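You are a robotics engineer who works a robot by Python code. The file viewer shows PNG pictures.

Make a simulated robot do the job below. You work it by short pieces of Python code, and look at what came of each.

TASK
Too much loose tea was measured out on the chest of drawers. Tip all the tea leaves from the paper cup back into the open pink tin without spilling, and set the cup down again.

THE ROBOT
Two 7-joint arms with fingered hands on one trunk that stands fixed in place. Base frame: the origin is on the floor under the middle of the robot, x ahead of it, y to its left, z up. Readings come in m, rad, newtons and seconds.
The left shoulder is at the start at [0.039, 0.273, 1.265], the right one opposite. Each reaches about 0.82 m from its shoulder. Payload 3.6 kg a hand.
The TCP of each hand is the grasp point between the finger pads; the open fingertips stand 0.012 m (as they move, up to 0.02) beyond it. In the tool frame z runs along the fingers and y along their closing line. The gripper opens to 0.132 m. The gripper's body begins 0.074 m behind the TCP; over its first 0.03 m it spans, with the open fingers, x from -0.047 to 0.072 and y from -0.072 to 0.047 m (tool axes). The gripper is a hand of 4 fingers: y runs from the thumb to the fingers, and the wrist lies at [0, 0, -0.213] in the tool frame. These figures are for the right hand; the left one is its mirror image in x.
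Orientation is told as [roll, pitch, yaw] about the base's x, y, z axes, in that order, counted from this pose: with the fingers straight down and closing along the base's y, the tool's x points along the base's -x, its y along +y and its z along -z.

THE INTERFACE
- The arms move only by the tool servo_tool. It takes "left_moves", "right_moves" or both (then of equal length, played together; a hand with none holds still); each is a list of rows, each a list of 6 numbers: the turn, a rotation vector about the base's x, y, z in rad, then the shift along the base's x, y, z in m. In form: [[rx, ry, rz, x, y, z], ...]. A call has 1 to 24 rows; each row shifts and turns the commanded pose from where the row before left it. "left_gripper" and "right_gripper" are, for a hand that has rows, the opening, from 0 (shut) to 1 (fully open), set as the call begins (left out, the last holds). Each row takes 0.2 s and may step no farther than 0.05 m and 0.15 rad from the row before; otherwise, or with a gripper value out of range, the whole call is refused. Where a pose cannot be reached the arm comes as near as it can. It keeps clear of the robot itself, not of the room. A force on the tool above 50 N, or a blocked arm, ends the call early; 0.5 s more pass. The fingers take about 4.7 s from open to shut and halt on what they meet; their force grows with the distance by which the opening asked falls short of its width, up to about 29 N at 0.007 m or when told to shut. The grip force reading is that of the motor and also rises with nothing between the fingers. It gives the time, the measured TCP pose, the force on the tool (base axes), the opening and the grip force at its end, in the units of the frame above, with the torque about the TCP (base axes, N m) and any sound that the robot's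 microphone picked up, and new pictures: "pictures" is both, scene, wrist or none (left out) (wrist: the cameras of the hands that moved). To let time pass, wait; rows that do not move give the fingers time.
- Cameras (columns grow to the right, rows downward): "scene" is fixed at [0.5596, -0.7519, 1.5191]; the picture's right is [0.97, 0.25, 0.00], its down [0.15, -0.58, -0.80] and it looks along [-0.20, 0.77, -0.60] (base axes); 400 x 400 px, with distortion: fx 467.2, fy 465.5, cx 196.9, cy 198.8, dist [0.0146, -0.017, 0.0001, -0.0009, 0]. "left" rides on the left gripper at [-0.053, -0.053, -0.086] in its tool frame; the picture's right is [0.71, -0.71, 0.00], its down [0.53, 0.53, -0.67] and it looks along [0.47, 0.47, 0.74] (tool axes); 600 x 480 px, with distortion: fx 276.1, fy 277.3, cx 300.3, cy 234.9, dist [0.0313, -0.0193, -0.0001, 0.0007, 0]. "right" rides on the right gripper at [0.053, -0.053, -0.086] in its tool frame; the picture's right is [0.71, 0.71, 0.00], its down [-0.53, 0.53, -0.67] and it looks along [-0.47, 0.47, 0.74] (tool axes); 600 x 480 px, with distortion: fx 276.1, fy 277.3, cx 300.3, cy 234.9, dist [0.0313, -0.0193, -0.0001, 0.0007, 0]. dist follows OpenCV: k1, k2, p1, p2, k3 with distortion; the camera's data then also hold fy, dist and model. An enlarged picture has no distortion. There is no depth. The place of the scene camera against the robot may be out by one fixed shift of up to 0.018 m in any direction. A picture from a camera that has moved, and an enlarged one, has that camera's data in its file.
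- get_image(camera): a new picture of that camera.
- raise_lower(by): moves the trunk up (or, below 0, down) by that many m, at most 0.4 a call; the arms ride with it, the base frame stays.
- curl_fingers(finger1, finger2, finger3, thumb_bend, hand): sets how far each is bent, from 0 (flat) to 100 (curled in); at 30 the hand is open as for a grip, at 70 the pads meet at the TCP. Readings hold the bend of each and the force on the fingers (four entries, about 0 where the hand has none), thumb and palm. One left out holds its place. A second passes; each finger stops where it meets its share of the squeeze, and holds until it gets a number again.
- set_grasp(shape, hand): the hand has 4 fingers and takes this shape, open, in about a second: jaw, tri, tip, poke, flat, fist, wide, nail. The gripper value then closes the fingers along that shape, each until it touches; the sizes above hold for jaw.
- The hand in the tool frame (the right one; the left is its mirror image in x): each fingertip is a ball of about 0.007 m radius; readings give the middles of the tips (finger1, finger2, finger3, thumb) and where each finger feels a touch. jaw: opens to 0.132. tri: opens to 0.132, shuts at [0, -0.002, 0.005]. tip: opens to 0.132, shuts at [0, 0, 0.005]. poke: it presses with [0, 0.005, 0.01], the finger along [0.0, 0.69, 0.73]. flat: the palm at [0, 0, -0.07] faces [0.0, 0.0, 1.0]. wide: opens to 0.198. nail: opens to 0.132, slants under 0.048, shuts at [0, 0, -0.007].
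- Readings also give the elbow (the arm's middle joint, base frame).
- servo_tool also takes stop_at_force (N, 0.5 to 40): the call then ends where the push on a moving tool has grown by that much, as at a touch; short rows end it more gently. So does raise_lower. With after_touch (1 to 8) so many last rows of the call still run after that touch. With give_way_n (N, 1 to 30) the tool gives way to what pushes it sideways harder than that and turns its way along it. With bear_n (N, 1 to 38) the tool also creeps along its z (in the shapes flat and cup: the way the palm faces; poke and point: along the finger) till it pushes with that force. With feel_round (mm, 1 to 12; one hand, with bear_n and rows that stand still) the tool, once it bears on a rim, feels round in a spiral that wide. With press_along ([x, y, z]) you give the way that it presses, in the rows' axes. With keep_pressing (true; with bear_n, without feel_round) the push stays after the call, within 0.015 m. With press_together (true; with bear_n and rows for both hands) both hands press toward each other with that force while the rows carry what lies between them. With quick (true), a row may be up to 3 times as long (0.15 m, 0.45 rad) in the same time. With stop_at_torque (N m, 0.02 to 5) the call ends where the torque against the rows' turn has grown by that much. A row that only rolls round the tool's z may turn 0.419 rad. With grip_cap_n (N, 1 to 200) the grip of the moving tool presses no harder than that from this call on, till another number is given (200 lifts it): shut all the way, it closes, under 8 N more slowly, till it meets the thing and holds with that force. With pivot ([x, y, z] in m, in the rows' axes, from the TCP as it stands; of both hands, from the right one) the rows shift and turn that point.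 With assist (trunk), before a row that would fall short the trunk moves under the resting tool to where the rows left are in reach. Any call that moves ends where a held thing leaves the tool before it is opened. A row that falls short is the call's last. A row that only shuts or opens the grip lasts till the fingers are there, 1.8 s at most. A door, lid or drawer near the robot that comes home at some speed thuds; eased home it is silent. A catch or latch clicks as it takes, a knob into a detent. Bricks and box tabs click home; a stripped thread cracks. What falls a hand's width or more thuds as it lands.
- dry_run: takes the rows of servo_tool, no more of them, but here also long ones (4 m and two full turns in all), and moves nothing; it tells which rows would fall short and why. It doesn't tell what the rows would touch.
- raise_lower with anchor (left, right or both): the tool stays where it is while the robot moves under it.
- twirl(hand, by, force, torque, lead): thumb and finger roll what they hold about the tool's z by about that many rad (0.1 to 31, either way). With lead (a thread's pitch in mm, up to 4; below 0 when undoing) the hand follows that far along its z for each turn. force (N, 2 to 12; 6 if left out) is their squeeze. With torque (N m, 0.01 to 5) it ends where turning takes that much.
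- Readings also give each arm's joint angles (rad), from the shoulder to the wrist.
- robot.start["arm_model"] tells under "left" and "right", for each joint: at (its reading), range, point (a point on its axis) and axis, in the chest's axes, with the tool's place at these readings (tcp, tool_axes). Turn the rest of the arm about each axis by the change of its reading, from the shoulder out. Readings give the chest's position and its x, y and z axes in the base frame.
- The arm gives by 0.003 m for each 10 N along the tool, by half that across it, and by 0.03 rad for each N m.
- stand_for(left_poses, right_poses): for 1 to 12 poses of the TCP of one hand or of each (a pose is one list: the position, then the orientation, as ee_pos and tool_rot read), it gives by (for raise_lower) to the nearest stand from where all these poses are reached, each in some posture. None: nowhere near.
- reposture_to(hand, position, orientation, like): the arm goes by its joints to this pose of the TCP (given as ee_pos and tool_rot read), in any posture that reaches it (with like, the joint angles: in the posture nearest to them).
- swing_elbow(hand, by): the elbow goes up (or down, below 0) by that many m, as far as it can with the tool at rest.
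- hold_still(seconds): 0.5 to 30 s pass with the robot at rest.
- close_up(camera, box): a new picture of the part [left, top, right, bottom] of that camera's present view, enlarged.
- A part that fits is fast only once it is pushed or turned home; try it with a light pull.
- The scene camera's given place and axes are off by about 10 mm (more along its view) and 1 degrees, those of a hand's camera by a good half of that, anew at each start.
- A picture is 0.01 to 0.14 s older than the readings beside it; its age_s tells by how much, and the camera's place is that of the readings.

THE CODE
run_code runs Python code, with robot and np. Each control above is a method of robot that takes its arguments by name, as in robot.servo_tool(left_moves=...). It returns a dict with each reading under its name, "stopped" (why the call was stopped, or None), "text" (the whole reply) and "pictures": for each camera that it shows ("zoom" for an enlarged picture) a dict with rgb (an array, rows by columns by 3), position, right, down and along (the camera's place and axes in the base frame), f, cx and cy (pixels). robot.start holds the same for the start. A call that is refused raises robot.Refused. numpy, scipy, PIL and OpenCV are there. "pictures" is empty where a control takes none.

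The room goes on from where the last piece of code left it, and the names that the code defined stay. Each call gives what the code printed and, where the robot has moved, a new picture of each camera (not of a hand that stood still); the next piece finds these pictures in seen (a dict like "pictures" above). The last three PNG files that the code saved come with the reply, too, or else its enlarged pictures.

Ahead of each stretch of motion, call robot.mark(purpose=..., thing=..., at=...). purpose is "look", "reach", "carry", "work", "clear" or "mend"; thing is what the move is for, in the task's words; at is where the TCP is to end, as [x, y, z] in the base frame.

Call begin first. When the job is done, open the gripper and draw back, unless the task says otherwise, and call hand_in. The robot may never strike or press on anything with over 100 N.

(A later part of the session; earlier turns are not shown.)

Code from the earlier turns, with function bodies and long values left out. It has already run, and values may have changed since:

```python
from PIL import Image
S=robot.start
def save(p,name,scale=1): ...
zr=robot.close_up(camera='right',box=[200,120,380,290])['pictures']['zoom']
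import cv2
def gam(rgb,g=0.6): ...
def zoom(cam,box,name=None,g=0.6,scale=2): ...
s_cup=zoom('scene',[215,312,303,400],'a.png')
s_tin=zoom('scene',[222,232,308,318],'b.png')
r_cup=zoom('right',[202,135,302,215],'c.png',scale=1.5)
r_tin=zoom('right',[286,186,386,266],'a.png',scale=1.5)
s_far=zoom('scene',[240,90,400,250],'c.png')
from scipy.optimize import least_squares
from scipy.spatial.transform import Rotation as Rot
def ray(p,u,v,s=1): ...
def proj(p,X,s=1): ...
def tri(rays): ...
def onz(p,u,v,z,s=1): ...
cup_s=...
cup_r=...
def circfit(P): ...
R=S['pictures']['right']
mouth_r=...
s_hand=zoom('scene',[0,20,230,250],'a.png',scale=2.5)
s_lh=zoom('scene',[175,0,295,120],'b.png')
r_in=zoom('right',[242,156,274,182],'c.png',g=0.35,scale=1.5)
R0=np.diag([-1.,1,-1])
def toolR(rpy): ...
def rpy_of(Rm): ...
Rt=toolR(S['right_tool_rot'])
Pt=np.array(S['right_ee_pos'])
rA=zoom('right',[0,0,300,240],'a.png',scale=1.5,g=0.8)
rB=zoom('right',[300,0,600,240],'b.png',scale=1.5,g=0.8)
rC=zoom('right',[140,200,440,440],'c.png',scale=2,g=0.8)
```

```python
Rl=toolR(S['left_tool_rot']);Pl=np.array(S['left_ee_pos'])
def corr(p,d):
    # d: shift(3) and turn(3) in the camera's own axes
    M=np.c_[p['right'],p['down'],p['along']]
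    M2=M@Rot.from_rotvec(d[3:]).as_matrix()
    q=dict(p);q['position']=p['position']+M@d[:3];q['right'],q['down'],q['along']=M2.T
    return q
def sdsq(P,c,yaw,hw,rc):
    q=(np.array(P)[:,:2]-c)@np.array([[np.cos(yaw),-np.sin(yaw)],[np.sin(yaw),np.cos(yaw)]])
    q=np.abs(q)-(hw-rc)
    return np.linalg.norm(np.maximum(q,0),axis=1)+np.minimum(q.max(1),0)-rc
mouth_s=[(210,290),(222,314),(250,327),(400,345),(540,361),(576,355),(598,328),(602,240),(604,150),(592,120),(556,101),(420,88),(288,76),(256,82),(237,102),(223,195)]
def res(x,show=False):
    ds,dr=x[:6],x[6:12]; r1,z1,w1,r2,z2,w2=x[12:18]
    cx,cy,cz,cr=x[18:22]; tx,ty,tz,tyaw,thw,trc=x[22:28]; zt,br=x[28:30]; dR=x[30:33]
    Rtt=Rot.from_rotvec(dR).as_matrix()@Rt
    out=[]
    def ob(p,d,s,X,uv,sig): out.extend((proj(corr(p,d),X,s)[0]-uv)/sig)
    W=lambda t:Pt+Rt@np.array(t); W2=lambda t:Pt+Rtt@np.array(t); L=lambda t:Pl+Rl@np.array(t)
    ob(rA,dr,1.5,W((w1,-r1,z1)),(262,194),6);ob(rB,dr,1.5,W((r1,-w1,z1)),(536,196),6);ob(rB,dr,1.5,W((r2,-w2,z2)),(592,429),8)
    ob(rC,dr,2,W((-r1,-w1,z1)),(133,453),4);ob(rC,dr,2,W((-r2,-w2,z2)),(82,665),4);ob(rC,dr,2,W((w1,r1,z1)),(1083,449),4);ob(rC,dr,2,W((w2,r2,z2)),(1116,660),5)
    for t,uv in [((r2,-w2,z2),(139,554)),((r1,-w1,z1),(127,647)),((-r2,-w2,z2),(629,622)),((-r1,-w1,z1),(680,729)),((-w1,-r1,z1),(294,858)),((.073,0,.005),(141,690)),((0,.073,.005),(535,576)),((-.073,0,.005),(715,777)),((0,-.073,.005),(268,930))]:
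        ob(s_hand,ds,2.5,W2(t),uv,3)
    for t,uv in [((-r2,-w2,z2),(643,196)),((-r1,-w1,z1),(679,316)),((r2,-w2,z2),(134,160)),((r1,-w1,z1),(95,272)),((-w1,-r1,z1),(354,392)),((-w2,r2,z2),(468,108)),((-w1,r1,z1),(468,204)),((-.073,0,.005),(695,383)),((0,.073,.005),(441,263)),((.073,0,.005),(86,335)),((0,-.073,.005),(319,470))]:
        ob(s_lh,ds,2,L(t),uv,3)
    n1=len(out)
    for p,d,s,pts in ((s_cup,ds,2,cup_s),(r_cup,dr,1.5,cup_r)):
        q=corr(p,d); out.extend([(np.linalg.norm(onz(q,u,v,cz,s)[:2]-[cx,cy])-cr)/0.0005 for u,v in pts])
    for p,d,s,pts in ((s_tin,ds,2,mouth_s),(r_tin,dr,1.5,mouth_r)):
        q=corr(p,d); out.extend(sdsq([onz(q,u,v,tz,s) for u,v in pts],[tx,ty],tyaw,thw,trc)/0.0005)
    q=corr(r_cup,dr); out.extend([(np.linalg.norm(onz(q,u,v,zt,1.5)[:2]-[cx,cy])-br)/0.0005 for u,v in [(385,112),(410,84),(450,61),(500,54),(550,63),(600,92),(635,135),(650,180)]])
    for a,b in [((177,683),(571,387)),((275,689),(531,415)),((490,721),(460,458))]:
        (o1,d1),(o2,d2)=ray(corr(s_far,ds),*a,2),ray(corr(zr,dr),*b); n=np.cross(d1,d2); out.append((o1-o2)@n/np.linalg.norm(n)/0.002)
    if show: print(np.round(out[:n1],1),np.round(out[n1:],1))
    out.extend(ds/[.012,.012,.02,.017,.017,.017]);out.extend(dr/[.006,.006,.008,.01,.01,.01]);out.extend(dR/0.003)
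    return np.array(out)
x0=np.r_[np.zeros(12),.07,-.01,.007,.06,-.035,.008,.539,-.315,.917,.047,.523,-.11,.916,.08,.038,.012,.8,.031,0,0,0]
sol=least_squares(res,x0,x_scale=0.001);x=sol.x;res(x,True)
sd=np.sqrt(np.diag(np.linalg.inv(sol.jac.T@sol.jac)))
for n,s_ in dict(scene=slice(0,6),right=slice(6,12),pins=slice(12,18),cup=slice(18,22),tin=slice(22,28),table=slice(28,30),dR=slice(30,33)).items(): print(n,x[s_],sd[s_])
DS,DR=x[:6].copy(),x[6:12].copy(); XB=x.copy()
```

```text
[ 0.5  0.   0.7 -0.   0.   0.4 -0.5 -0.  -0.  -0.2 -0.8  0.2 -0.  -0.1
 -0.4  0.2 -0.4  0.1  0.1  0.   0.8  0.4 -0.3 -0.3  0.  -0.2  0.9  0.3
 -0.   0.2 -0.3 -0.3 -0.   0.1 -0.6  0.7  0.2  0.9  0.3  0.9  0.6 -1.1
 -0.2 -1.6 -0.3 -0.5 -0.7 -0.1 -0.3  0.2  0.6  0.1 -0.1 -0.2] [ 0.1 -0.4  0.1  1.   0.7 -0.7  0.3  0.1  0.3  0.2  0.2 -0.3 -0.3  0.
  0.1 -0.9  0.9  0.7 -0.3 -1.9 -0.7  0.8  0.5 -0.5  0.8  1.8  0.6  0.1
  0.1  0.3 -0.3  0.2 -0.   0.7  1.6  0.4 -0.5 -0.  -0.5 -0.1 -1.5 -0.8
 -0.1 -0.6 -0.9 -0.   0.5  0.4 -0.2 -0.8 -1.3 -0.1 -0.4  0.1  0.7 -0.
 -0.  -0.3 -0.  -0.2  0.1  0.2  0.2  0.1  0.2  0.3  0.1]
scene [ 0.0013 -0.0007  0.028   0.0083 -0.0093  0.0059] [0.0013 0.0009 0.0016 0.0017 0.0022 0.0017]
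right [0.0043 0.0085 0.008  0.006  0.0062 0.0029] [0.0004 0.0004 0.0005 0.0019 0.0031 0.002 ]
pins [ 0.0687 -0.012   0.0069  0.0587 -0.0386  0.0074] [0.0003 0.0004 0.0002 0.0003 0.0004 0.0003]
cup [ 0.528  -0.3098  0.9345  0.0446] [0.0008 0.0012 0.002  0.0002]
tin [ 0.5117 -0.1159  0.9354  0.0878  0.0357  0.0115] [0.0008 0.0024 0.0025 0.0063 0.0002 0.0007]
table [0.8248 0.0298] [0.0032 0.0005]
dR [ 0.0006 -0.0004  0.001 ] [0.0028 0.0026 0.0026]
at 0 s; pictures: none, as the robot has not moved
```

```python
AM=S['arm_model']['right']
Cp=np.array(S['chest position']);Ca=np.array(S['chest axes']).T
lo,hi=np.array(AM['range']).T
def fk(q,dz=0):
    Rm=np.eye(3);t=np.zeros(3);pts=[]
    for i in range(7):
        p=np.array(AM['point'][i]);a=np.array(AM['axis'][i]);a/=np.linalg.norm(a)
        pts.append(Rm@p+t)
        Ri=Rot.from_rotvec(a*(q[i]-AM['at'][i])).as_matrix()
        t=t+Rm@(p-Ri@p);Rm=Rm@Ri
    P=Rm@np.array(AM['tcp'])+t;RR=Rm@np.array(AM['tool_axes']).T
    o=Cp+[0,0,dz]
    return o+Ca@P,Ca@RR,o+np.array(pts)@Ca.T
q0=np.array(S['right_joint angles'])
print(fk(q0))
def ik(P,Rm,q,w=0.02):
    def f(x):
        p,r,_=fk(x); m=np.maximum(0,0.3-np.minimum(x-lo,hi-x))
        return np.r_[(p-P)*10,Rot.from_matrix(r@Rm.T).as_rotvec()*3,w*(x-q),0.03*m]
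    s=least_squares(f,np.clip(q,lo+1e-3,hi-1e-3),bounds=(lo,hi));return s.x,np.linalg.norm(s.fun[:6])
ZT=0.825;CUP=np.array([0.528,-0.310,ZT]);HC=0.110;RC=0.0446;RB=0.030
TIN=np.array([0.5117,-0.116,0.9354]);TYAW=0.088;THW=0.0357
def graspR(az,th,kind):
    f=np.array([np.cos(az),np.sin(az),0]);l=np.array([-np.sin(az),np.cos(az),0])
    z=f*np.cos(th)-np.array([0,0,1])*np.sin(th)
    if kind=='thumbup': xx=-l;y=np.cross(z,xx)
    elif kind=='thumbright': y=l;xx=np.cross(y,z)
    elif kind=='thumbleft': y=-l;xx=np.cross(y,z)
    return np.c_[xx,y,z]
def interp(P0,Ra,P1,Rb,n):
    rv=Rot.from_matrix(Rb@Ra.T).as_rotvec()
    return [(P0+(P1-P0)*k/n,Rot.from_rotvec(rv*k/n).as_matrix()@Ra) for k in range(1,n+1)]
D=np.radians
for kind,az,pd in [('thumbup',0,75),('thumbup',25,95),('thumbright',25,95),('thumbleft',-10,-85),('thumbleft',20,-45)]:
    Rg=graspR(D(az),D(35),kind);Pg=CUP+[0,0,0.075]-0.005*Rg[:,2]
    q=q0.copy()
    for P,Rm in interp(Pt,Rt,Pg,Rg,8): q,e=ik(P,Rm,q)
    print(kind,az,pd,'grasp',q,round(e,3),fk(q)[2][3])
    u=np.array([np.cos(D(pd)),np.sin(D(pd)),0]);ax=np.cross([0,0,1],u)
    lip0=CUP+[0,0,HC]+RC*u
    for al in (30,60,90,110,135):
        Q=Rot.from_rotvec(ax*D(al)).as_matrix(); lip=TIN-0.015*u+[0,0,0.015+max(0,90-al)*0.0008]
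        P=lip+Q@(Pg-lip0);q,e=ik(P,Q@Rg,q);print('   ',al,q,round(e,3),'elbow',fk(q)[2][3],'wrist',fk(q)[2][5])
```

```text
(array([ 0.3519, -0.3814,  1.2388]), array([[-1.0001,  0.0008, -0.0008],
       [ 0.0008,  1.    ,  0.0014],
       [ 0.0008,  0.0014, -1.0001]]), array([[ 0.0213, -0.2142,  1.2364],
       [ 0.0408, -0.2778,  1.2505],
       [ 0.0692, -0.365 ,  1.2694],
       [ 0.1583, -0.5578,  1.3281],
       [ 0.2316, -0.5159,  1.3751],
       [ 0.352 , -0.3817,  1.4517],
       [ 0.352 , -0.3817,  1.3967]]))
thumbup 0 75 grasp [ 0.141   0.5506 -0.2241  1.9172 -2.8623  0.9909  0.4347] 0.273 [ 0.0927 -0.4378  0.9734]
    30 [ 1.0445  0.6742 -1.2662  2.0692 -2.8623  1.8713  1.1544] 0.001 elbow [ 0.302  -0.406   1.1326] wrist [ 0.3326 -0.1184  1.1218]
    60 [ 1.4246  0.4885 -1.6775  1.8388 -2.5059  2.0071  1.1296] 0.0 elbow [ 0.3491 -0.3203  1.2126] wrist [ 0.3497 -0.0545  1.0981]
    90 [ 1.6335  0.1632 -2.0367  1.5115 -2.1824  2.0071  0.9345] 0.0 elbow [ 0.3472 -0.209   1.2397] wrist [0.3646 0.0011 1.0412]
    110 [ 1.7024 -0.0628 -2.2699  1.2985 -2.0105  1.993   0.6893] 0.0 elbow [ 0.3251 -0.1444  1.2345] wrist [0.3712 0.0258 1.005 ]
    135 [ 1.6402 -0.2924 -2.5621  1.0379 -1.9519  2.0071  0.2859] 0.0 elbow [ 0.2921 -0.099   1.1926] wrist [0.3744 0.0376 0.951 ]
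thumbup 25 95 grasp [ 0.5453  1.189  -1.0116  1.839  -2.7799  0.3857  0.9298] 0.0 [ 0.1559 -0.5502  1.1364]
    30 [ 0.9846  0.9022 -1.2011  2.1233 -2.8049  1.3747  0.8134] 0.0 elbow [ 0.2701 -0.4691  1.1528] wrist [ 0.35   -0.1919  1.1292]
    60 [ 1.2634  0.7105 -1.5296  2.0213 -2.8056  1.7415  0.7043] 0.0 elbow [ 0.3241 -0.398   1.1912] wrist [ 0.3438 -0.1205  1.111 ]
    90 [ 1.4821  0.4133 -1.8736  1.7987 -2.6809  1.9655  0.6232] 0.0 elbow [ 0.3523 -0.295   1.2186] wrist [ 0.3381 -0.0559  1.0561]
    110 [ 1.6375  0.1689 -2.1346  1.6337 -2.4638  2.0071  0.5812] 0.0 elbow [ 0.3479 -0.2123  1.2395] wrist [ 0.3354 -0.0253  1.0189]
    135 [ 1.6983 -0.1382 -2.4486  1.4096 -2.2541  2.0071  0.4051] 0.0 elbow [ 0.3165 -0.1294  1.2236] wrist [ 0.3339 -0.0077  0.9615]
thumbright 25 95 grasp [ 0.4192  1.1191 -0.8192  1.8336 -2.606   0.4387  2.2249] 0.0 [ 0.1395 -0.545   1.1083]
    30 [ 0.8546  0.8459 -1.0435  2.1196 -2.841   1.4177  2.2508] 0.0 elbow [ 0.256  -0.4655  1.1176] wrist [ 0.35   -0.192   1.1291]
    60 [ 1.1828  0.7039 -1.4399  2.021  -2.8623  1.767   2.1934] 0.0 elbow [ 0.3168 -0.4027  1.1698] wrist [ 0.3437 -0.1206  1.1109]
    90 [ 1.4416  0.4258 -1.8297  1.7998 -2.7315  1.9858  2.1473] 0.0 elbow [ 0.3505 -0.302   1.208 ] wrist [ 0.338  -0.056   1.0561]
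    110 [ 1.6377  0.169  -2.1348  1.6342 -2.4635  2.0071  2.1524] 0.0 elbow [ 0.3479 -0.2123  1.2396] wrist [ 0.3354 -0.0254  1.019 ]
    135 [ 1.6987 -0.1381 -2.4488  1.4102 -2.2537  2.0071  1.9763] 0.0 elbow [ 0.3165 -0.1293  1.2237] wrist [ 0.3338 -0.0078  0.9615]
thumbleft -10 -85 grasp [ 1.7409  0.6209 -2.5656  1.9184 -2.8623  1.0851  1.1661] 0.232 [ 0.3426 -0.3471  1.3065]
    30 [ 1.8618  0.457  -2.1068  1.9801 -2.6727  1.0903  1.3796] 0.0 elbow [ 0.3447 -0.2755  1.3374] wrist [ 0.3357 -0.0826  1.1218]
    60 [ 0.5245  0.4491 -0.6828  2.0245 -2.8623  1.0641  0.1932] 0.146 elbow [ 0.2048 -0.3847  0.9991] wrist [ 0.3515 -0.1588  1.1051]
    90 [ 0.271   0.3915 -0.5179  1.962  -2.6812  0.5887  0.1966] 0.0 elbow [ 0.1322 -0.3824  0.9596] wrist [ 0.3465 -0.2058  1.0413]
    110 [ 0.2413  0.4751 -0.5484  1.8838 -2.4525  0.2275  0.2876] 0.0 elbow [ 0.122  -0.4069  0.9659] wrist [ 0.3487 -0.2313  1.005 ]
    135 [ 0.2703  0.5608 -0.6944  1.7333 -2.3706 -0.2742  0.6042] 0.0 elbow [ 0.1278 -0.4272  0.9784] wrist [ 0.3498 -0.2435  0.951 ]
thumbleft 20 -45 grasp [ 0.7182  1.2275 -1.2613  1.8814  0.0445 -0.476   2.9696] 0.0 [ 0.1782 -0.5483  1.1636]
    30 [ 0.889   0.8165 -1.0612  2.1325  0.6318 -1.0016  2.9783] 0.0 elbow [ 0.2652 -0.4558  1.1201] wrist [ 0.3451 -0.1781  1.1364]
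    60 [ 0.7641  0.8473 -0.8742  1.948   1.268  -0.7503  2.7174] 0.0 elbow [ 0.2399 -0.4731  1.1028] wrist [ 0.3994 -0.2324  1.1234]
    90 [ 0.5761  0.6747 -0.586   1.6466  1.8428 -0.9136  2.3572] 0.0 elbow [ 0.2123 -0.4456  1.0425] wrist [ 0.4504 -0.2834  1.0705]
    110 [ 0.544   0.5713 -0.4713  1.4365  2.1015 -1.0631  2.3065] 0.0 elbow [ 0.2095 -0.4221  1.0227] wrist [ 0.4756 -0.3086  1.0324]
    135 [ 0.5368  0.4439 -0.374   1.16    2.3478 -1.2341  2.3391] 0.0 elbow [ 0.2116 -0.3889  1.0061] wrist [ 0.4917 -0.3248  0.9716]
at 0 s; pictures: none, as the robot has not moved
```

```python
def finger_pts(rtip):
    # rough: fingers swing round their base joint, with a slight bulge
    b=np.array([0.035,-0.076]);base=np.array([b,[0.0587,-0.0386],[0.0687,-0.012],[0.073,0.005]])-b
    a=np.arcsin((rtip-0.035)/0.0895)-np.arcsin(0.038/0.0895)
    M=np.array([[np.cos(a),np.sin(a)],[-np.sin(a),np.cos(a)]]);J=base@M.T+b
    J[1:3,0]+=max(0,0.073-rtip)*0.1
    return np.concatenate([np.linspace(J[i],J[i+1],6) for i in range(3)])
def hand_pts(r1,r2,r3,rt):
    out=[];nm=[]
    for n,r,d in (('f1',r1,(1,0)),('f2',r2,(0,1)),('f3',r3,(-1,0)),('th',rt,(0,-1))):
        for rr,z in finger_pts(r): out.append([rr*d[0],rr*d[1],z,0.0075 if z>-0.005 else 0.0095]);nm.append(n)
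    for z,r in ((-0.072,0.047),(-0.085,0.047),(-0.1,0.047),(-0.115,0.045),(-0.14,0.04),(-0.17,0.042),(-0.213,0.05)):
        for a in np.linspace(0,2*np.pi,24,endpoint=False): out.append([r*np.cos(a),r*np.sin(a),z,0]);nm.append('body')
    out.append([0.053,-0.053,-0.09,0.025]);nm.append('cam')
    return np.array(out),np.array(nm)
def cup_pts():
    return np.array([[r*np.cos(a),r*np.sin(a),h] for h,r in [(h,RB+0.125*h+0.0008) for h in np.linspace(0,HC,23)] for a in np.linspace(0,2*np.pi,72,endpoint=False)])
def tin_dist(P):
    d2=sdsq(P,TIN[:2],TYAW,THW+0.001,0.0115);dz=P[:,2]-TIN[2]
    return np.where(dz>0,np.hypot(d2,dz),np.abs(d2))
CPT=cup_pts()
def clear(az,th,psi,h,back,up,al,rt=0.06):
    Rg=graspR(D(az),D(th),'thumbup');Pg=np.array([0,0,h])-0.005*Rg[:,2]
    pd=D(az+90-psi);u=np.array([np.cos(pd),np.sin(pd),0]);Q=Rot.from_rotvec(np.cross([0,0,1],u)*D(al)).as_matrix()
    H,nm=hand_pts(0.047,0.068,0.047,rt);lip0=np.array([0,0,HC])+RC*u;lip=TIN-back*u+[0,0,up]
    Wp=(Pg+H[:,:3]@Rg.T-lip0)@Q.T+lip;d=tin_dist(Wp)-H[:,3]
    dc=tin_dist((CPT-lip0)@Q.T+lip).min()
    return '%s %2.0f c%2.0f'%(nm[d.argmin()][:2],d.min()*1000,dc*1000)
for th in (32,40):
  for az,psi in ((30,25),(30,0),(45,0),(45,20),(45,35),(55,5),(65,15)):
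    print(th,az,psi,' | '.join(clear(az,th,psi,0.075,0.016,0.012,al) for al in (90,100,110,120,130,140)))
```

```text
32 30 25 f3  9 c15 | f3 13 c18 | f3 16 c20 | f3 20 c22 | th 17 c21 | th  8 c20
32 30 0 f3 -0 c15 | f3  2 c18 | f3  4 c21 | f3  7 c20 | f3  7 c20 | th  5 c20
32 45 0 f3 -2 c16 | f3  3 c19 | f3  6 c21 | f3  8 c21 | bo  8 c20 | th  6 c20
32 45 20 f3 10 c15 | f3 13 c18 | f3 16 c20 | f3 18 c21 | th 18 c20 | th  8 c20
32 45 35 f3 16 c15 | f3 20 c18 | f3 23 c20 | th 20 c22 | th 16 c21 | th  8 c20
32 55 5 f3  0 c16 | f3  4 c19 | f3  9 c21 | f3 11 c21 | bo 11 c21 | th  7 c20
32 65 15 f3  5 c16 | f3 10 c19 | f3 14 c21 | f3 17 c21 | th 18 c21 | th  8 c20
40 30 25 f3  8 c15 | f3 11 c18 | f3 15 c20 | f3 19 c22 | th 15 c21 | th  5 c20
40 30 0 f3 -2 c15 | f3 -0 c18 | f3  2 c21 | f3  3 c20 | f3  2 c20 | f3  1 c20
40 45 0 f3 -3 c16 | f3  0 c19 | f3  2 c21 | f3  3 c21 | f3  2 c20 | f3  1 c20
40 45 20 f3  8 c15 | f3 11 c18 | f3 14 c20 | f3 15 c21 | th 15 c20 | th  6 c20
40 45 35 f3 15 c15 | f3 18 c18 | th 21 c20 | th 18 c22 | th 14 c21 | th  5 c20
40 55 5 f3 -1 c16 | f3  3 c19 | f3  6 c21 | f3  7 c21 | f3  6 c21 | th  4 c20
40 65 15 f3  5 c16 | f3  9 c19 | f3 12 c21 | f3 13 c21 | f3 13 c21 | th  6 c20
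at 0 s; pictures: none, as the robot has not moved
```

```python
def clear(az,th,psi,h,zp,back,up,al,rt=0.065):
    Rg=graspR(D(az),D(th),'thumbup');Pg=np.array([0,0,h])-zp*Rg[:,2]
    pd=D(az+90-psi);u=np.array([np.cos(pd),np.sin(pd),0]);Q=Rot.from_rotvec(np.cross([0,0,1],u)*D(al)).as_matrix()
    H,nm=hand_pts(0.047,0.065,0.047,rt);lip0=np.array([0,0,HC])+RC*u;lip=TIN-back*u+[0,0,up]
    Wp=(Pg+H[:,:3]@Rg.T-lip0)@Q.T+lip;d=tin_dist(Wp)-H[:,3]
    dc=tin_dist((CPT-lip0)@Q.T+lip).min()
    return '%s %2.0f c%2.0f'%(nm[d.argmin()][:2],d.min()*1000,dc*1000)
for th,zp in ((45,-0.001),(48,0.001)):
  for az,psi in ((35,30),(40,35),(45,40),(50,45),(55,40),(70,35)):
    print(th,az,psi,' | '.join(clear(az,th,psi,0.073,zp,0.016,0.012,al) for al in (90,100,110,120,130,140)))
for dz in (0,-0.1):
 for az,pd in [(40,95),(50,102),(60,112)]:
    fk0=fk
    Rg=graspR(D(az),D(45),'thumbup');Pg=CUP+[0,0,0.073]
    q=q0.copy();off=np.array([0,0,-dz])
    for P,Rm in interp(Pt,Rt,Pg+off,Rg,8): q,e=ik(P,Rm,q)
    print(dz,az,pd,'grasp',q,round(e,3),fk(q)[2][3])
    u=np.array([np.cos(D(pd)),np.sin(D(pd)),0]);ax=np.cross([0,0,1],u)
    lip0=CUP+[0,0,HC]+RC*u
    for al in (30,60,90,110,135):
        Q=Rot.from_rotvec(ax*D(al)).as_matrix(); lip=TIN-(0.015+max(0,80-al)*0.001)*u+[0,0,0.015+max(0,90-al)*0.0008]
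        P=lip+Q@(Pg-lip0);q,e=ik(P+off,Q@Rg,q);print('   ',al,q,round(e,3),'elbow',fk(q,dz)[2][3],'wrist',fk(q,dz)[2][5])
```

```text
45 35 30 f3 10 c15 | f3 14 c18 | f3 18 c20 | th 17 c22 | bo 12 c21 | bo  3 c20
45 40 35 f3 13 c15 | f3 17 c18 | th 18 c20 | th 15 c22 | th 11 c21 | bo  6 c20
45 45 40 th 16 c15 | th 15 c18 | th 14 c20 | th 13 c22 | th 10 c21 | th  6 c20
45 50 45 th 12 c15 | th 11 c18 | th 11 c20 | th 10 c22 | th  8 c21 | th  6 c20
45 55 40 th 16 c15 | th 15 c18 | th 14 c20 | th 13 c21 | th 10 c21 | th  6 c20
45 70 35 f3 19 c15 | th 19 c18 | th 18 c21 | th 16 c20 | th 13 c20 | th  6 c20
48 35 30 f3 10 c15 | f3 14 c18 | f3 17 c20 | bo 17 c22 | bo  8 c21 | bo  2 c20
48 40 35 f3 13 c15 | f3 17 c18 | th 18 c20 | th 15 c22 | th 11 c21 | bo  4 c20
48 45 40 th 15 c15 | th 15 c18 | th 14 c20 | th 12 c22 | th  9 c21 | th  4 c20
48 50 45 th 12 c15 | th 11 c18 | th 11 c20 | th 10 c22 | th  8 c21 | th  4 c20
48 55 40 th 16 c15 | th 15 c18 | th 15 c20 | th 13 c21 | th 10 c21 | th  4 c20
48 70 35 f3 18 c15 | th 19 c18 | th 18 c21 | th 16 c20 | th 12 c20 | th  4 c20
0 40 95 grasp [ 0.7634  1.2156 -1.1754  1.6898 -1.7582  0.3777 -0.0984] 0.001 [ 0.1888 -0.5442  1.1701]
    30 [ 1.0715  1.0611 -1.1872  2.0099 -2.3496  1.1983  0.4312] 0.0 elbow [ 0.2584 -0.4979  1.1995] wrist [ 0.3995 -0.2479  1.1623]
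    60 [ 1.2829  0.7433 -1.417   1.9158 -2.4977  1.7095  0.4176] 0.0 elbow [ 0.3236 -0.4046  1.2038] wrist [ 0.3891 -0.1289  1.1446]
    90 [ 1.4727  0.3781 -1.7435  1.6315 -2.4571  1.9821  0.3694] 0.0 elbow [ 0.3524 -0.2835  1.2156] wrist [ 0.3803 -0.0286  1.0814]
    110 [ 1.6334  0.1199 -2.062   1.4211 -2.2418  2.0071  0.3415] 0.0 elbow [ 0.344  -0.197   1.2351] wrist [0.377  0.0093 1.0346]
    135 [ 1.6574 -0.2223 -2.477   1.1148 -2.0295  2.0071  0.1461] 0.0 elbow [ 0.3036 -0.1124  1.204 ] wrist [0.3751 0.0306 0.9627]
0 50 102 grasp [ 0.6153  1.1261 -0.895   1.5763 -1.454   0.5981 -0.6363] 0.001 [ 0.1785 -0.5376  1.1339]
    30 [ 0.9083  0.995  -0.9346  1.9168 -2.2697  1.2034  0.0561] 0.0 elbow [ 0.2478 -0.496   1.159 ] wrist [ 0.4222 -0.265   1.1654]
    60 [ 1.1264  0.7535 -1.2143  1.9155 -2.5875  1.6769  0.1251] 0.0 elbow [ 0.3072 -0.4206  1.1667] wrist [ 0.3968 -0.1458  1.1501]
    90 [ 1.3687  0.4462 -1.6209  1.7048 -2.6389  1.9729  0.1649] 0.0 elbow [ 0.3469 -0.3126  1.1925] wrist [ 0.3752 -0.0442  1.0877]
    110 [ 1.5966  0.1961 -2.0007  1.5215 -2.3897  2.0071  0.2495] 0.0 elbow [ 0.3492 -0.2214  1.232 ] wrist [ 0.3669 -0.005   1.0406]
    135 [ 1.6746 -0.166  -2.4265  1.2376 -2.1299  2.0071  0.1596] 0.0 elbow [ 0.3122 -0.1238  1.2145] wrist [0.3619 0.0182 0.9672]
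0 60 112 grasp [ 0.5925  1.0467 -0.7692  1.4489 -1.3217  0.8055 -0.9538] 0.0 [ 0.1843 -0.5256  1.1153]
    30 [ 0.8681  0.9357 -0.8302  1.7959 -2.1705  1.1593 -0.2634] 0.0 elbow [ 0.2498 -0.4866  1.1423] wrist [ 0.4494 -0.2783  1.1654]
    60 [ 1.0398  0.7736 -1.1099  1.9121 -2.6349  1.5544 -0.1012] 0.0 elbow [ 0.2941 -0.4332  1.1493] wrist [ 0.4037 -0.1653  1.1501]
    90 [ 1.3166  0.525  -1.5919  1.803  -2.79    1.8751  0.0371] 0.0 elbow [ 0.3408 -0.3406  1.185 ] wrist [ 0.3648 -0.069   1.0877]
    110 [ 1.5083  0.3086 -1.9224  1.6619 -2.6764  2.0071  0.1238] 0.0 elbow [ 0.3522 -0.262   1.2161] wrist [ 0.3498 -0.0318  1.0406]
    135 [ 1.689  -0.0982 -2.4147  1.412  -2.2998  2.0071  0.2289] 0.0 elbow [ 0.3219 -0.1397  1.2252] wrist [ 0.3409 -0.0098  0.9672]
-0.1 40 95 grasp [ 0.7775  1.3334 -0.9491  1.848  -1.6919  0.6042 -0.0487] 0.0 [ 0.1734 -0.5595  1.205 ]
    30 [ 1.2196  1.1298 -1.0554  2.0547 -2.1097  1.3398  0.3534] 0.0 elbow [ 0.2604 -0.5014  1.1474] wrist [ 0.3995 -0.2479  1.1623]
    60 [ 1.4838  0.83   -1.3465  1.9826 -2.2682  1.7767  0.3677] 0.0 elbow [ 0.3246 -0.4096  1.1734] wrist [ 0.3891 -0.1289  1.1446]
    90 [ 1.7241  0.4785 -1.7284  1.7663 -2.2305  1.9909  0.352 ] 0.0 elbow [ 0.351  -0.2886  1.205 ] wrist [ 0.3803 -0.0285  1.0814]
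    110 [ 1.8901  0.2325 -2.0224  1.6115 -2.081   2.0071  0.3075] 0.0 elbow [ 0.3391 -0.2043  1.2263] wrist [0.377  0.0093 1.0346]
    135 [ 1.9686 -0.1013 -2.3698  1.4097 -1.9283  2.0071  0.1533] 0.0 elbow [ 0.3061 -0.1135  1.2041] wrist [0.3751 0.0306 0.9627]
-0.1 50 102 grasp [ 0.6981  1.2645 -0.7946  1.7374 -1.4475  0.7396 -0.4606] 0.0 [ 0.1745 -0.5548  1.1818]
    30 [ 1.1296  1.0946 -0.9214  1.9596 -2.0352  1.3069  0.0608] 0.0 elbow [ 0.2594 -0.5011  1.1257] wrist [ 0.4222 -0.265   1.1654]
    60 [ 1.3731  0.8494 -1.2046  1.9768 -2.32    1.7348  0.1305] 0.0 elbow [ 0.3179 -0.4243  1.1478] wrist [ 0.3968 -0.1458  1.1501]
    90 [ 1.6247  0.5442 -1.6108  1.8323 -2.3843  1.9935  0.1676] 0.0 elbow [ 0.3512 -0.3166  1.1826] wrist [ 0.3752 -0.0442  1.0877]
    110 [ 1.8491  0.307  -1.9608  1.7017 -2.2155  2.0071  0.2168] 0.0 elbow [ 0.3446 -0.229   1.2226] wrist [ 0.3669 -0.005   1.0406]
    135 [ 1.9696 -0.043  -2.3264  1.5126 -2.0318  2.0071  0.1528] 0.0 elbow [ 0.3125 -0.1273  1.2125] wrist [0.3619 0.0182 0.9672]
-0.1 60 112 grasp [ 0.6787  1.187  -0.6963  1.6139 -1.3095  0.9136 -0.7605] 0.0 [ 0.1834 -0.5453  1.1633]
    30 [ 1.0841  1.04   -0.836   1.8385 -1.9619  1.2666 -0.2312] 0.0 elbow [ 0.2644 -0.4937  1.109 ] wrist [ 0.4494 -0.2783  1.1654]
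    60 [ 1.2718  0.8668 -1.0883  1.9727 -2.3784  1.6378 -0.0982] 0.0 elbow [ 0.3091 -0.4377  1.125 ] wrist [ 0.4037 -0.1653  1.1501]
    90 [ 1.5049  0.621  -1.5004  1.9305 -2.5933  1.9428 -0.0248] 0.0 elbow [ 0.3462 -0.3499  1.1553] wrist [ 0.3648 -0.069   1.0877]
    110 [ 1.7665  0.414  -1.8889  1.8394 -2.4682  2.0071  0.1096] 0.0 elbow [ 0.3506 -0.2676  1.2085] wrist [ 0.3498 -0.0318  1.0406]
    135 [ 1.9677  0.0305 -2.312   1.6734 -2.2162  2.0071  0.2059] 0.0 elbow [ 0.3203 -0.1466  1.2215] wrist [ 0.3409 -0.0098  0.9672]
at 0 s; pictures: none, as the robot has not moved
```

```python
def rows_of(poses,P,Rm):
    rows=[]
    for P1,R1 in poses:
        rows.append([float(v) for v in np.r_[Rot.from_matrix(R1@Rm.T).as_rotvec(),P1-P]]);P,Rm=P1,R1
    return rows
Rz=lambda a:Rot.from_euler('z',a).as_matrix()
for az,pd in [(45,100),(55,110),(70,140),(70,175),(80,185)]:
    Rg=graspR(D(az),D(45),'thumbup');Pg=CUP+[0,0,0.073]
    q=q0.copy()
    poses=interp(Pt,Rt,Pg-0.09*Rg[:,2],Rg,6)+[(Pg,Rg)]
    for P,Rm in poses: q,e=ik(P,Rm,q)
    print(az,pd,'grasp',q,round(e,3),fk(q)[2][3])
    u0=Rz(D(az+55))@[1,0,0];u=Rz(D(pd))@[1,0,0];ax=np.cross([0,0,1],u0)
    lip0=CUP+[0,0,HC]+RC*u0
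    for al in (30,60,90,110,135):
        Q=Rz(D(pd-az-55)*min(1,al/75))@Rot.from_rotvec(ax*D(al)).as_matrix(); lip=TIN-(0.015+max(0,80-al)*0.001)*u+[0,0,0.015+max(0,90-al)*0.0008]
        P=lip+Q@(Pg-lip0);q,e=ik(P,Q@Rg,q);print('   ',al,q,round(e,3),'elbow',fk(q)[2][3],'wrist',fk(q)[2][5]);poses.append((P,Q@Rg))
    print(robot.dry_run(right_moves=rows_of(poses,Pt,Rt))['text'])
```

```text
45 100 grasp [ 0.6089  1.1419 -0.9126  1.6322 -1.6093  0.5427 -0.4176] 0.0 [ 0.1751 -0.5404  1.1362]
    30 [ 0.9096  0.9957 -0.9581  1.9579 -2.3453  1.2352  0.1877] 0.0 elbow [ 0.2478 -0.4959  1.1587] wrist [ 0.4114 -0.2572  1.1623]
    60 [ 1.1433  0.7434 -1.2541  1.9244 -2.6152  1.7097  0.2251] 0.0 elbow [ 0.31   -0.4164  1.1689] wrist [ 0.3907 -0.1395  1.1446]
    90 [ 1.3822  0.4267 -1.6527  1.6904 -2.6329  1.9932  0.2419] 0.0 elbow [ 0.3479 -0.3058  1.194 ] wrist [ 0.3732 -0.0403  1.0814]
    110 [ 1.6137  0.1672 -2.0407  1.5009 -2.3541  2.0071  0.3191] 0.0 elbow [ 0.3475 -0.2121  1.2338] wrist [ 0.3666 -0.003   1.0346]
    135 [ 1.6718 -0.1856 -2.4552  1.2174 -2.1111  2.0071  0.194 ] 0.0 elbow [ 0.3094 -0.1198  1.2116] wrist [0.3629 0.0181 0.9627]
right hand would fall short: row 12 (row 12: the arm would meet the robot's body; short by 0.012 m and 0.209 rad; another posture of the arm reaches the last pose; with assist the robot looks for a place from which the rows are in reach)
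right fingertips at the last pose, as now bent (base frame): [[0.549, -0.081, 1.051], [0.477, -0.152, 1.067], [0.482, -0.178, 0.968], [0.554, -0.107, 0.952]]
55 110 grasp [ 0.5795  1.0739 -0.7918  1.5134 -1.396   0.7202 -0.8054] 0.0 [ 0.1785 -0.531   1.119 ]
    30 [ 0.855   0.9427 -0.8406  1.8458 -2.2528  1.1719 -0.1312] 0.0 elbow [ 0.2466 -0.489   1.1405] wrist [ 0.4375 -0.2725  1.1623]
    60 [ 1.051   0.7705 -1.147   1.9285 -2.6765  1.5822  0.0008] 0.0 elbow [ 0.2957 -0.4314  1.1508] wrist [ 0.3966 -0.1602  1.1446]
    90 [ 1.3346  0.5073 -1.6296  1.7928 -2.7889  1.8983  0.1213] 0.0 elbow [ 0.3427 -0.334   1.1878] wrist [ 0.3622 -0.0655  1.0814]
    110 [ 1.5419  0.2762 -1.9779  1.6436 -2.6248  2.0071  0.2187] 0.0 elbow [ 0.3521 -0.25    1.2225] wrist [ 0.3492 -0.0299  1.0346]
    135 [ 1.6892 -0.1199 -2.442   1.3929 -2.2777  2.0071  0.2704] 0.0 elbow [ 0.3192 -0.1347  1.2228] wrist [ 0.3419 -0.0098  0.9627]
right hand would fall short: row 12 (row 12: the arm would meet the robot's body; short by 0.006 m and 0.105 rad; another posture of the arm reaches the last pose; with assist the robot looks for a place from which the rows are in reach)
right fingertips at the last pose, as now bent (base frame): [[0.542, -0.075, 1.051], [0.483, -0.157, 1.067], [0.493, -0.182, 0.968], [0.552, -0.1, 0.952]]
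70 140 grasp [ 0.6228  0.9732 -0.7067  1.3062 -1.259   1.0057 -1.1912] 0.0 [ 0.199  -0.5105  1.1055]
    30 [ 0.9524  0.833  -0.8403  1.5218 -1.941   1.0516 -0.7444] 0.0 elbow [ 0.276  -0.4567  1.1438] wrist [ 0.5056 -0.2814  1.1623]
    60 [ 0.9274  0.8007 -0.9614  1.8326 -2.5757  1.1794 -0.5739] 0.0 elbow [ 0.2746 -0.4497  1.1293] wrist [ 0.4304 -0.2062  1.1446]
    90 [ 1.8232  0.5125 -2.3036  1.9522 -2.8623  1.2864  0.5324] 0.003 elbow [ 0.3462 -0.3003  1.3267] wrist [ 0.357  -0.1468  1.0815]
    110 [ 1.8181  0.2721 -2.4225  1.9069 -2.8415  1.6367  0.5394] 0.0 elbow [ 0.3486 -0.2321  1.3018] wrist [ 0.3279 -0.1227  1.0346]
    135 [ 1.7115  0.029  -2.5656  1.7319 -2.8164  1.9825  0.429 ] 0.0 elbow [ 0.3382 -0.1761  1.243 ] wrist [ 0.3115 -0.1089  0.9627]
every row is in reach
right fingertips at the last pose, as now bent (base frame): [[0.517, -0.064, 1.051], [0.507, -0.165, 1.067], [0.528, -0.182, 0.968], [0.538, -0.081, 0.952]]
70 175 grasp [ 0.6228  0.9732 -0.7067  1.3062 -1.259   1.0057 -1.1912] 0.0 [ 0.199  -0.5105  1.1055]
    30 [ 1.0877  0.7032 -0.9228  1.2534 -1.7152  1.0308 -1.1233] 0.0 elbow [ 0.3088 -0.4118  1.1576] wrist [ 0.5522 -0.2551  1.1623]
    60 [ 1.0012  0.7958 -0.9888  1.6084 -2.1137  0.8345 -1.2561] 0.0 elbow [ 0.2869 -0.4426  1.146 ] wrist [ 0.4829 -0.2296  1.1446]
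    90 [ 0.6429  0.7419 -0.8079  1.8629 -2.755   0.6588 -1.3837] 0.0 elbow [ 0.2224 -0.4557  1.0613] wrist [ 0.4028 -0.2302  1.0814]
    110 [ 0.2695  0.3863 -0.4437  1.8949 -2.8623  0.5006 -2.0495] 0.001 elbow [ 0.1327 -0.3826  0.9598] wrist [ 0.365  -0.2269  1.0347]
    135 [ 0.1428  0.3217 -0.4612  1.7742 -2.7913 -0.05   -2.5054] 0.0 elbow [ 0.0919 -0.3665  0.9424] wrist [ 0.3436 -0.225   0.9627]
every row is in reach
right fingertips at the last pose, as now bent (base frame): [[0.486, -0.07, 1.051], [0.535, -0.157, 1.067], [0.562, -0.16, 0.968], [0.512, -0.071, 0.952]]
80 185 grasp [ 0.6884  0.9057 -0.6927  1.1462 -1.2262  1.1908 -1.3971] 0.0 [ 0.2199 -0.4928  1.1036]
    30 [ 1.1267  0.6119 -0.891   1.0872 -1.6143  1.1015 -1.4005] 0.0 elbow [ 0.321  -0.3836  1.1578] wrist [ 0.5757 -0.246   1.1623]
    60 [ 0.9942  0.7437 -0.9297  1.5065 -1.9114  0.8406 -1.5986] 0.0 elbow [ 0.2914 -0.4302  1.1382] wrist [ 0.5031 -0.2329  1.1447]
    90 [ 0.6848  0.776  -0.8238  1.7829 -2.396   0.5122 -1.7316] 0.0 elbow [ 0.2295 -0.4614  1.0751] wrist [ 0.4242 -0.2474  1.0814]
    110 [ 0.4201  0.6366 -0.6372  1.8326 -2.6617  0.3115 -1.9665] 0.0 elbow [ 0.1713 -0.4428  1.0096] wrist [ 0.3864 -0.2507  1.0347]
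    135 [ 0.2809  0.5459 -0.6278  1.7177 -2.6985 -0.1881 -2.3466] 0.0 elbow [ 0.1323 -0.4239  0.9784] wrist [ 0.3651 -0.2526  0.9627]
every row is in reach
right fingertips at the last pose, as now bent (base frame): [[0.478, -0.075, 1.051], [0.542, -0.153, 1.067], [0.569, -0.15, 0.968], [0.505, -0.072, 0.952]]
at 0 s; pictures: scene
```

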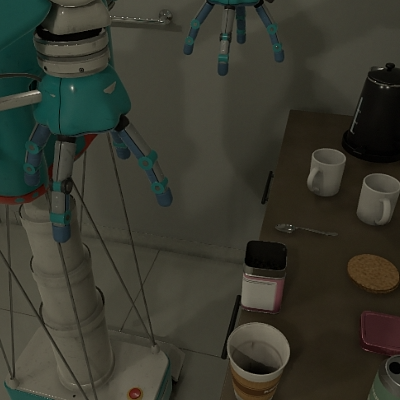

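```python
AZ=75;TH=45;HG=0.073
Rg=graspR(D(AZ),D(TH),'thumbup');Pg=CUP+[0,0,HG]
def ease(n,r=3):
    w=np.minimum(1,np.minimum(np.arange(1,n+1),np.arange(n,0,-1))/(r+1));return np.cumsum(w)/w.sum()
def bez(pts,s):
    pts=[np.array(p,float) for p in pts]
    while len(pts)>1: pts=[a+(b-a)*s for a,b in zip(pts,pts[1:])]
    return pts[0]
Ppre=Pg-0.085*Rg[:,2]
lean=Rot.from_matrix(Rg@(Rz(D(AZ+90))@Rt).T).as_rotvec()
app=[(bez([Pt,Ppre-0.10*Rg[:,2],Ppre],s),Rot.from_rotvec(lean*s).as_matrix()@Rz(D(AZ+90)*s)@Rt) for s in ease(24)]
rows=rows_of(app,Pt,Rt);A=np.array(rows);print(np.linalg.norm(A[:,:3],axis=1).max(),np.linalg.norm(A[:,3:],axis=1).max())
H,nm=hand_pts(.073,.073,.073,.073)
from scipy.spatial import cKDTree
kt=cKDTree(CPT+CUP)
print([round(float((kt.query(P+H[:,:3]@Rm.T)[0]-H[:,3]).min()),3) for P,Rm in app[12:]+interp(Ppre,Rg,Pg,Rg,8)])
r=robot.dry_run(right_moves=rows);print(r)
for pd in (165,175,185):
    u0=Rz(D(AZ+55))@[1,0,0];u=Rz(D(pd))@[1,0,0];ax=np.cross([0,0,1],u0);lip0=CUP+[0,0,HC]+RC*u0
    poses=app[5::6]+[(Pg,Rg)]
    for al in (30,60,80,90,100,110,120,130,140,145,120,100,80):
        Q=Rz(D(pd-AZ-55)*min(1,al/75))@Rot.from_rotvec(ax*D(al)).as_matrix(); lip=TIN-(0.015+max(0,80-al)*0.001)*u+[0,0,0.015+max(0,90-al)*0.0008]
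        poses.append((lip+Q@(Pg-lip0),Q@Rg))
    print(pd,robot.dry_run(right_moves=rows_of(poses,Pt,Rt))['text'])
```

```text
0.1423080671131283 0.022629517597516875
[0.122, 0.111, 0.102, 0.095, 0.088, 0.081, 0.071, 0.062, 0.054, 0.049, 0.046, 0.044, 0.038, 0.032, 0.028, 0.024, 0.021, 0.018, 0.011, 0.007]
{'stopped': None, 'text': 'every row is in reach\nright fingertips at the last pose, as now bent (base frame): [[0.582, -0.384, 0.956], [0.499, -0.415, 0.905], [0.442, -0.347, 0.955], [0.525, -0.315, 1.007]]', 'every row is in reach': '', 'right fingertips at the last pose, as now bent (base frame)': [[0.582, -0.384, 0.956], [0.499, -0.415, 0.905], [0.442, -0.347, 0.955], [0.525, -0.315, 1.007]], 'pictures': {}}
165 every row is in reach
right fingertips at the last pose, as now bent (base frame): [[0.592, -0.092, 1.052], [0.614, -0.184, 1.014], [0.551, -0.167, 0.936], [0.528, -0.075, 0.974]]
175 every row is in reach
right fingertips at the last pose, as now bent (base frame): [[0.586, -0.079, 1.052], [0.624, -0.165, 1.014], [0.559, -0.16, 0.936], [0.521, -0.072, 0.974]]
185 every row is in reach
right fingertips at the last pose, as now bent (base frame): [[0.579, -0.066, 1.052], [0.631, -0.145, 1.014], [0.566, -0.15, 0.936], [0.513, -0.071, 0.974]]
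at 0 s; pictures: scene
```

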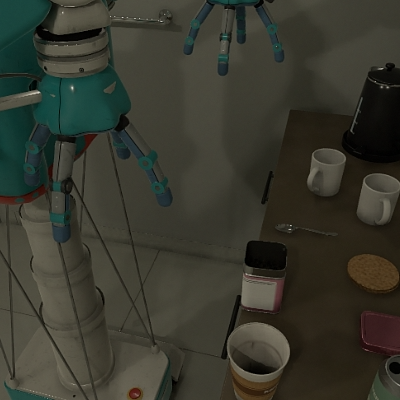

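```python
def state(r):
    global last,Pm,Rm_
    last=r;Pm=np.array(r['right_ee_pos']);Rm_=toolR(r['right_tool_rot'])
    print('stopped:',r['stopped']);print('\n'.join(l for l in r['text'].split('\n') if not l.startswith('left') and not l.startswith('chest axes')))
robot.mark(purpose='reach',thing='paper cup',at=[float(v) for v in Pg])
r=robot.servo_tool(right_moves=rows,right_gripper=1.0,grip_cap_n=4)
state(r);Pc,Rc=app[-1];print(Pc,rpy_of(Rc))
```

```text
stopped: None
t: 5.8
right_ee_pos: [0.5113, -0.3698, 0.9591]
right_tool_rot: [-0.781, 0.003, 2.883]
right_force: [0.6, 0.2, 0.2]
right_torque: [0.02, -0.02, -0.01]
right_gripper_width: 0.1318
right_gripper_force: 0.0
right_shape: jaw
right_bend: [30.0, 30.0, 30.0, 30.0]
right_finger forces: [0.0, 0.0, 0.2, 0.0, 0.0, 0.0]
right_fingertips: [[0.0722, 0.0001, 0.0047], [0.0, 0.0718, 0.0046], [-0.0725, -0.0004, 0.0052], [0.0003, -0.0733, 0.0048]]
right_joint angles: [0.599, 1.087, -0.536, 1.309, -1.192, 1.251, -1.286]
right_elbow: [0.1841, -0.5377, 1.1287]
right joints allow a turn about the tool's z of: [4.538, -1.745]
trunk travel left (down, up): [-0.511, 0.164]
chest position: [0.0025, 0.0003, 1.2347]
[ 0.5124 -0.3681  0.9581] [-0.7854  0.      2.8798]
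at 6 s; pictures: scene, right
```

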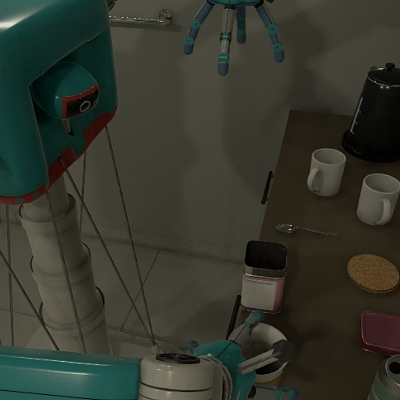

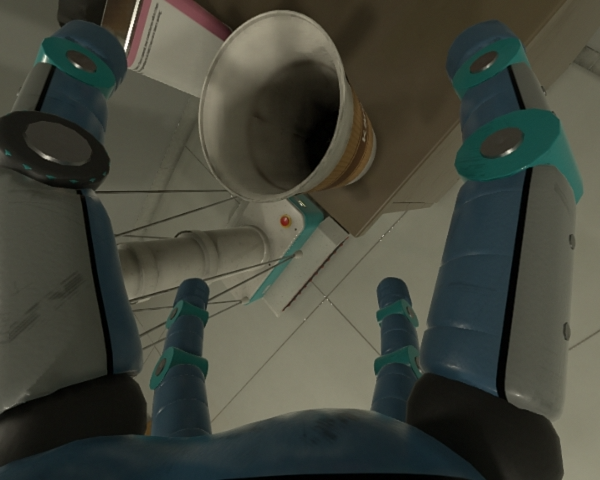

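```python
P1,R1=Pm.copy(),Rm_.copy()
def circ(c,r,Q=np.eye(3),n=48): 
    a=np.linspace(0,2*np.pi,n,endpoint=False);return c+np.c_[r*np.cos(a),r*np.sin(a),0*a]@Q.T
def tin_line(z=None):
    out=[]
    for k in range(4):
        c=Rz(k*np.pi/2)@[THW-0.0115,THW-0.0115,0]
        for a in np.linspace(0,np.pi/2,4): out.append(c+0.0115*Rz(k*np.pi/2+a)[:,0])
        for t in np.linspace(0.6,-0.6,4): out.append(Rz(k*np.pi/2)@[t*(THW-0.0115),THW,0])
    o=TIN+np.array(out)@Rz(TYAW).T
    if z is not None:o[:,2]=z
    return o
def overlay(p,d,sets,name,s=1.5,g=0.6):
    im=cv2.resize(gam(p['rgb'],g),None,fx=s,fy=s,interpolation=cv2.INTER_CUBIC);q=corr(p,d)
    for X in sets:
        X=np.atleast_2d(X);X=X[(X-q['position'])@q['along']>0.01]
        if len(X):
          for u,v in proj(q,X,s):
            if abs(u)<5000 and abs(v)<5000: cv2.circle(im,(int(round(u)),int(round(v))),2,(255,0,0),-1)
    Image.fromarray(im).save(name)
r2_cup=zoom('right',[150,0,450,240]);r2_tin=zoom('right',[85,0,245,128]);s2=zoom('scene',[200,290,310,400])
sets=[circ(CUP+[0,0,HC],RC),circ(CUP,RB),tin_line(),tin_line(ZT)]
overlay(r2_cup,DR,sets,'a.png',2);overlay(r2_tin,DR,sets,'b.png');overlay(s2,DS,sets+[Pm+np.array(last['right_fingertips'])@Rm_.T],'c.png',2)
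print(Rm_.T@(r2_cup['position']-Pm))
```

```text
[ 0.0522 -0.051  -0.0857]
at 6 s; pictures: a.png, b.png, c.png
```

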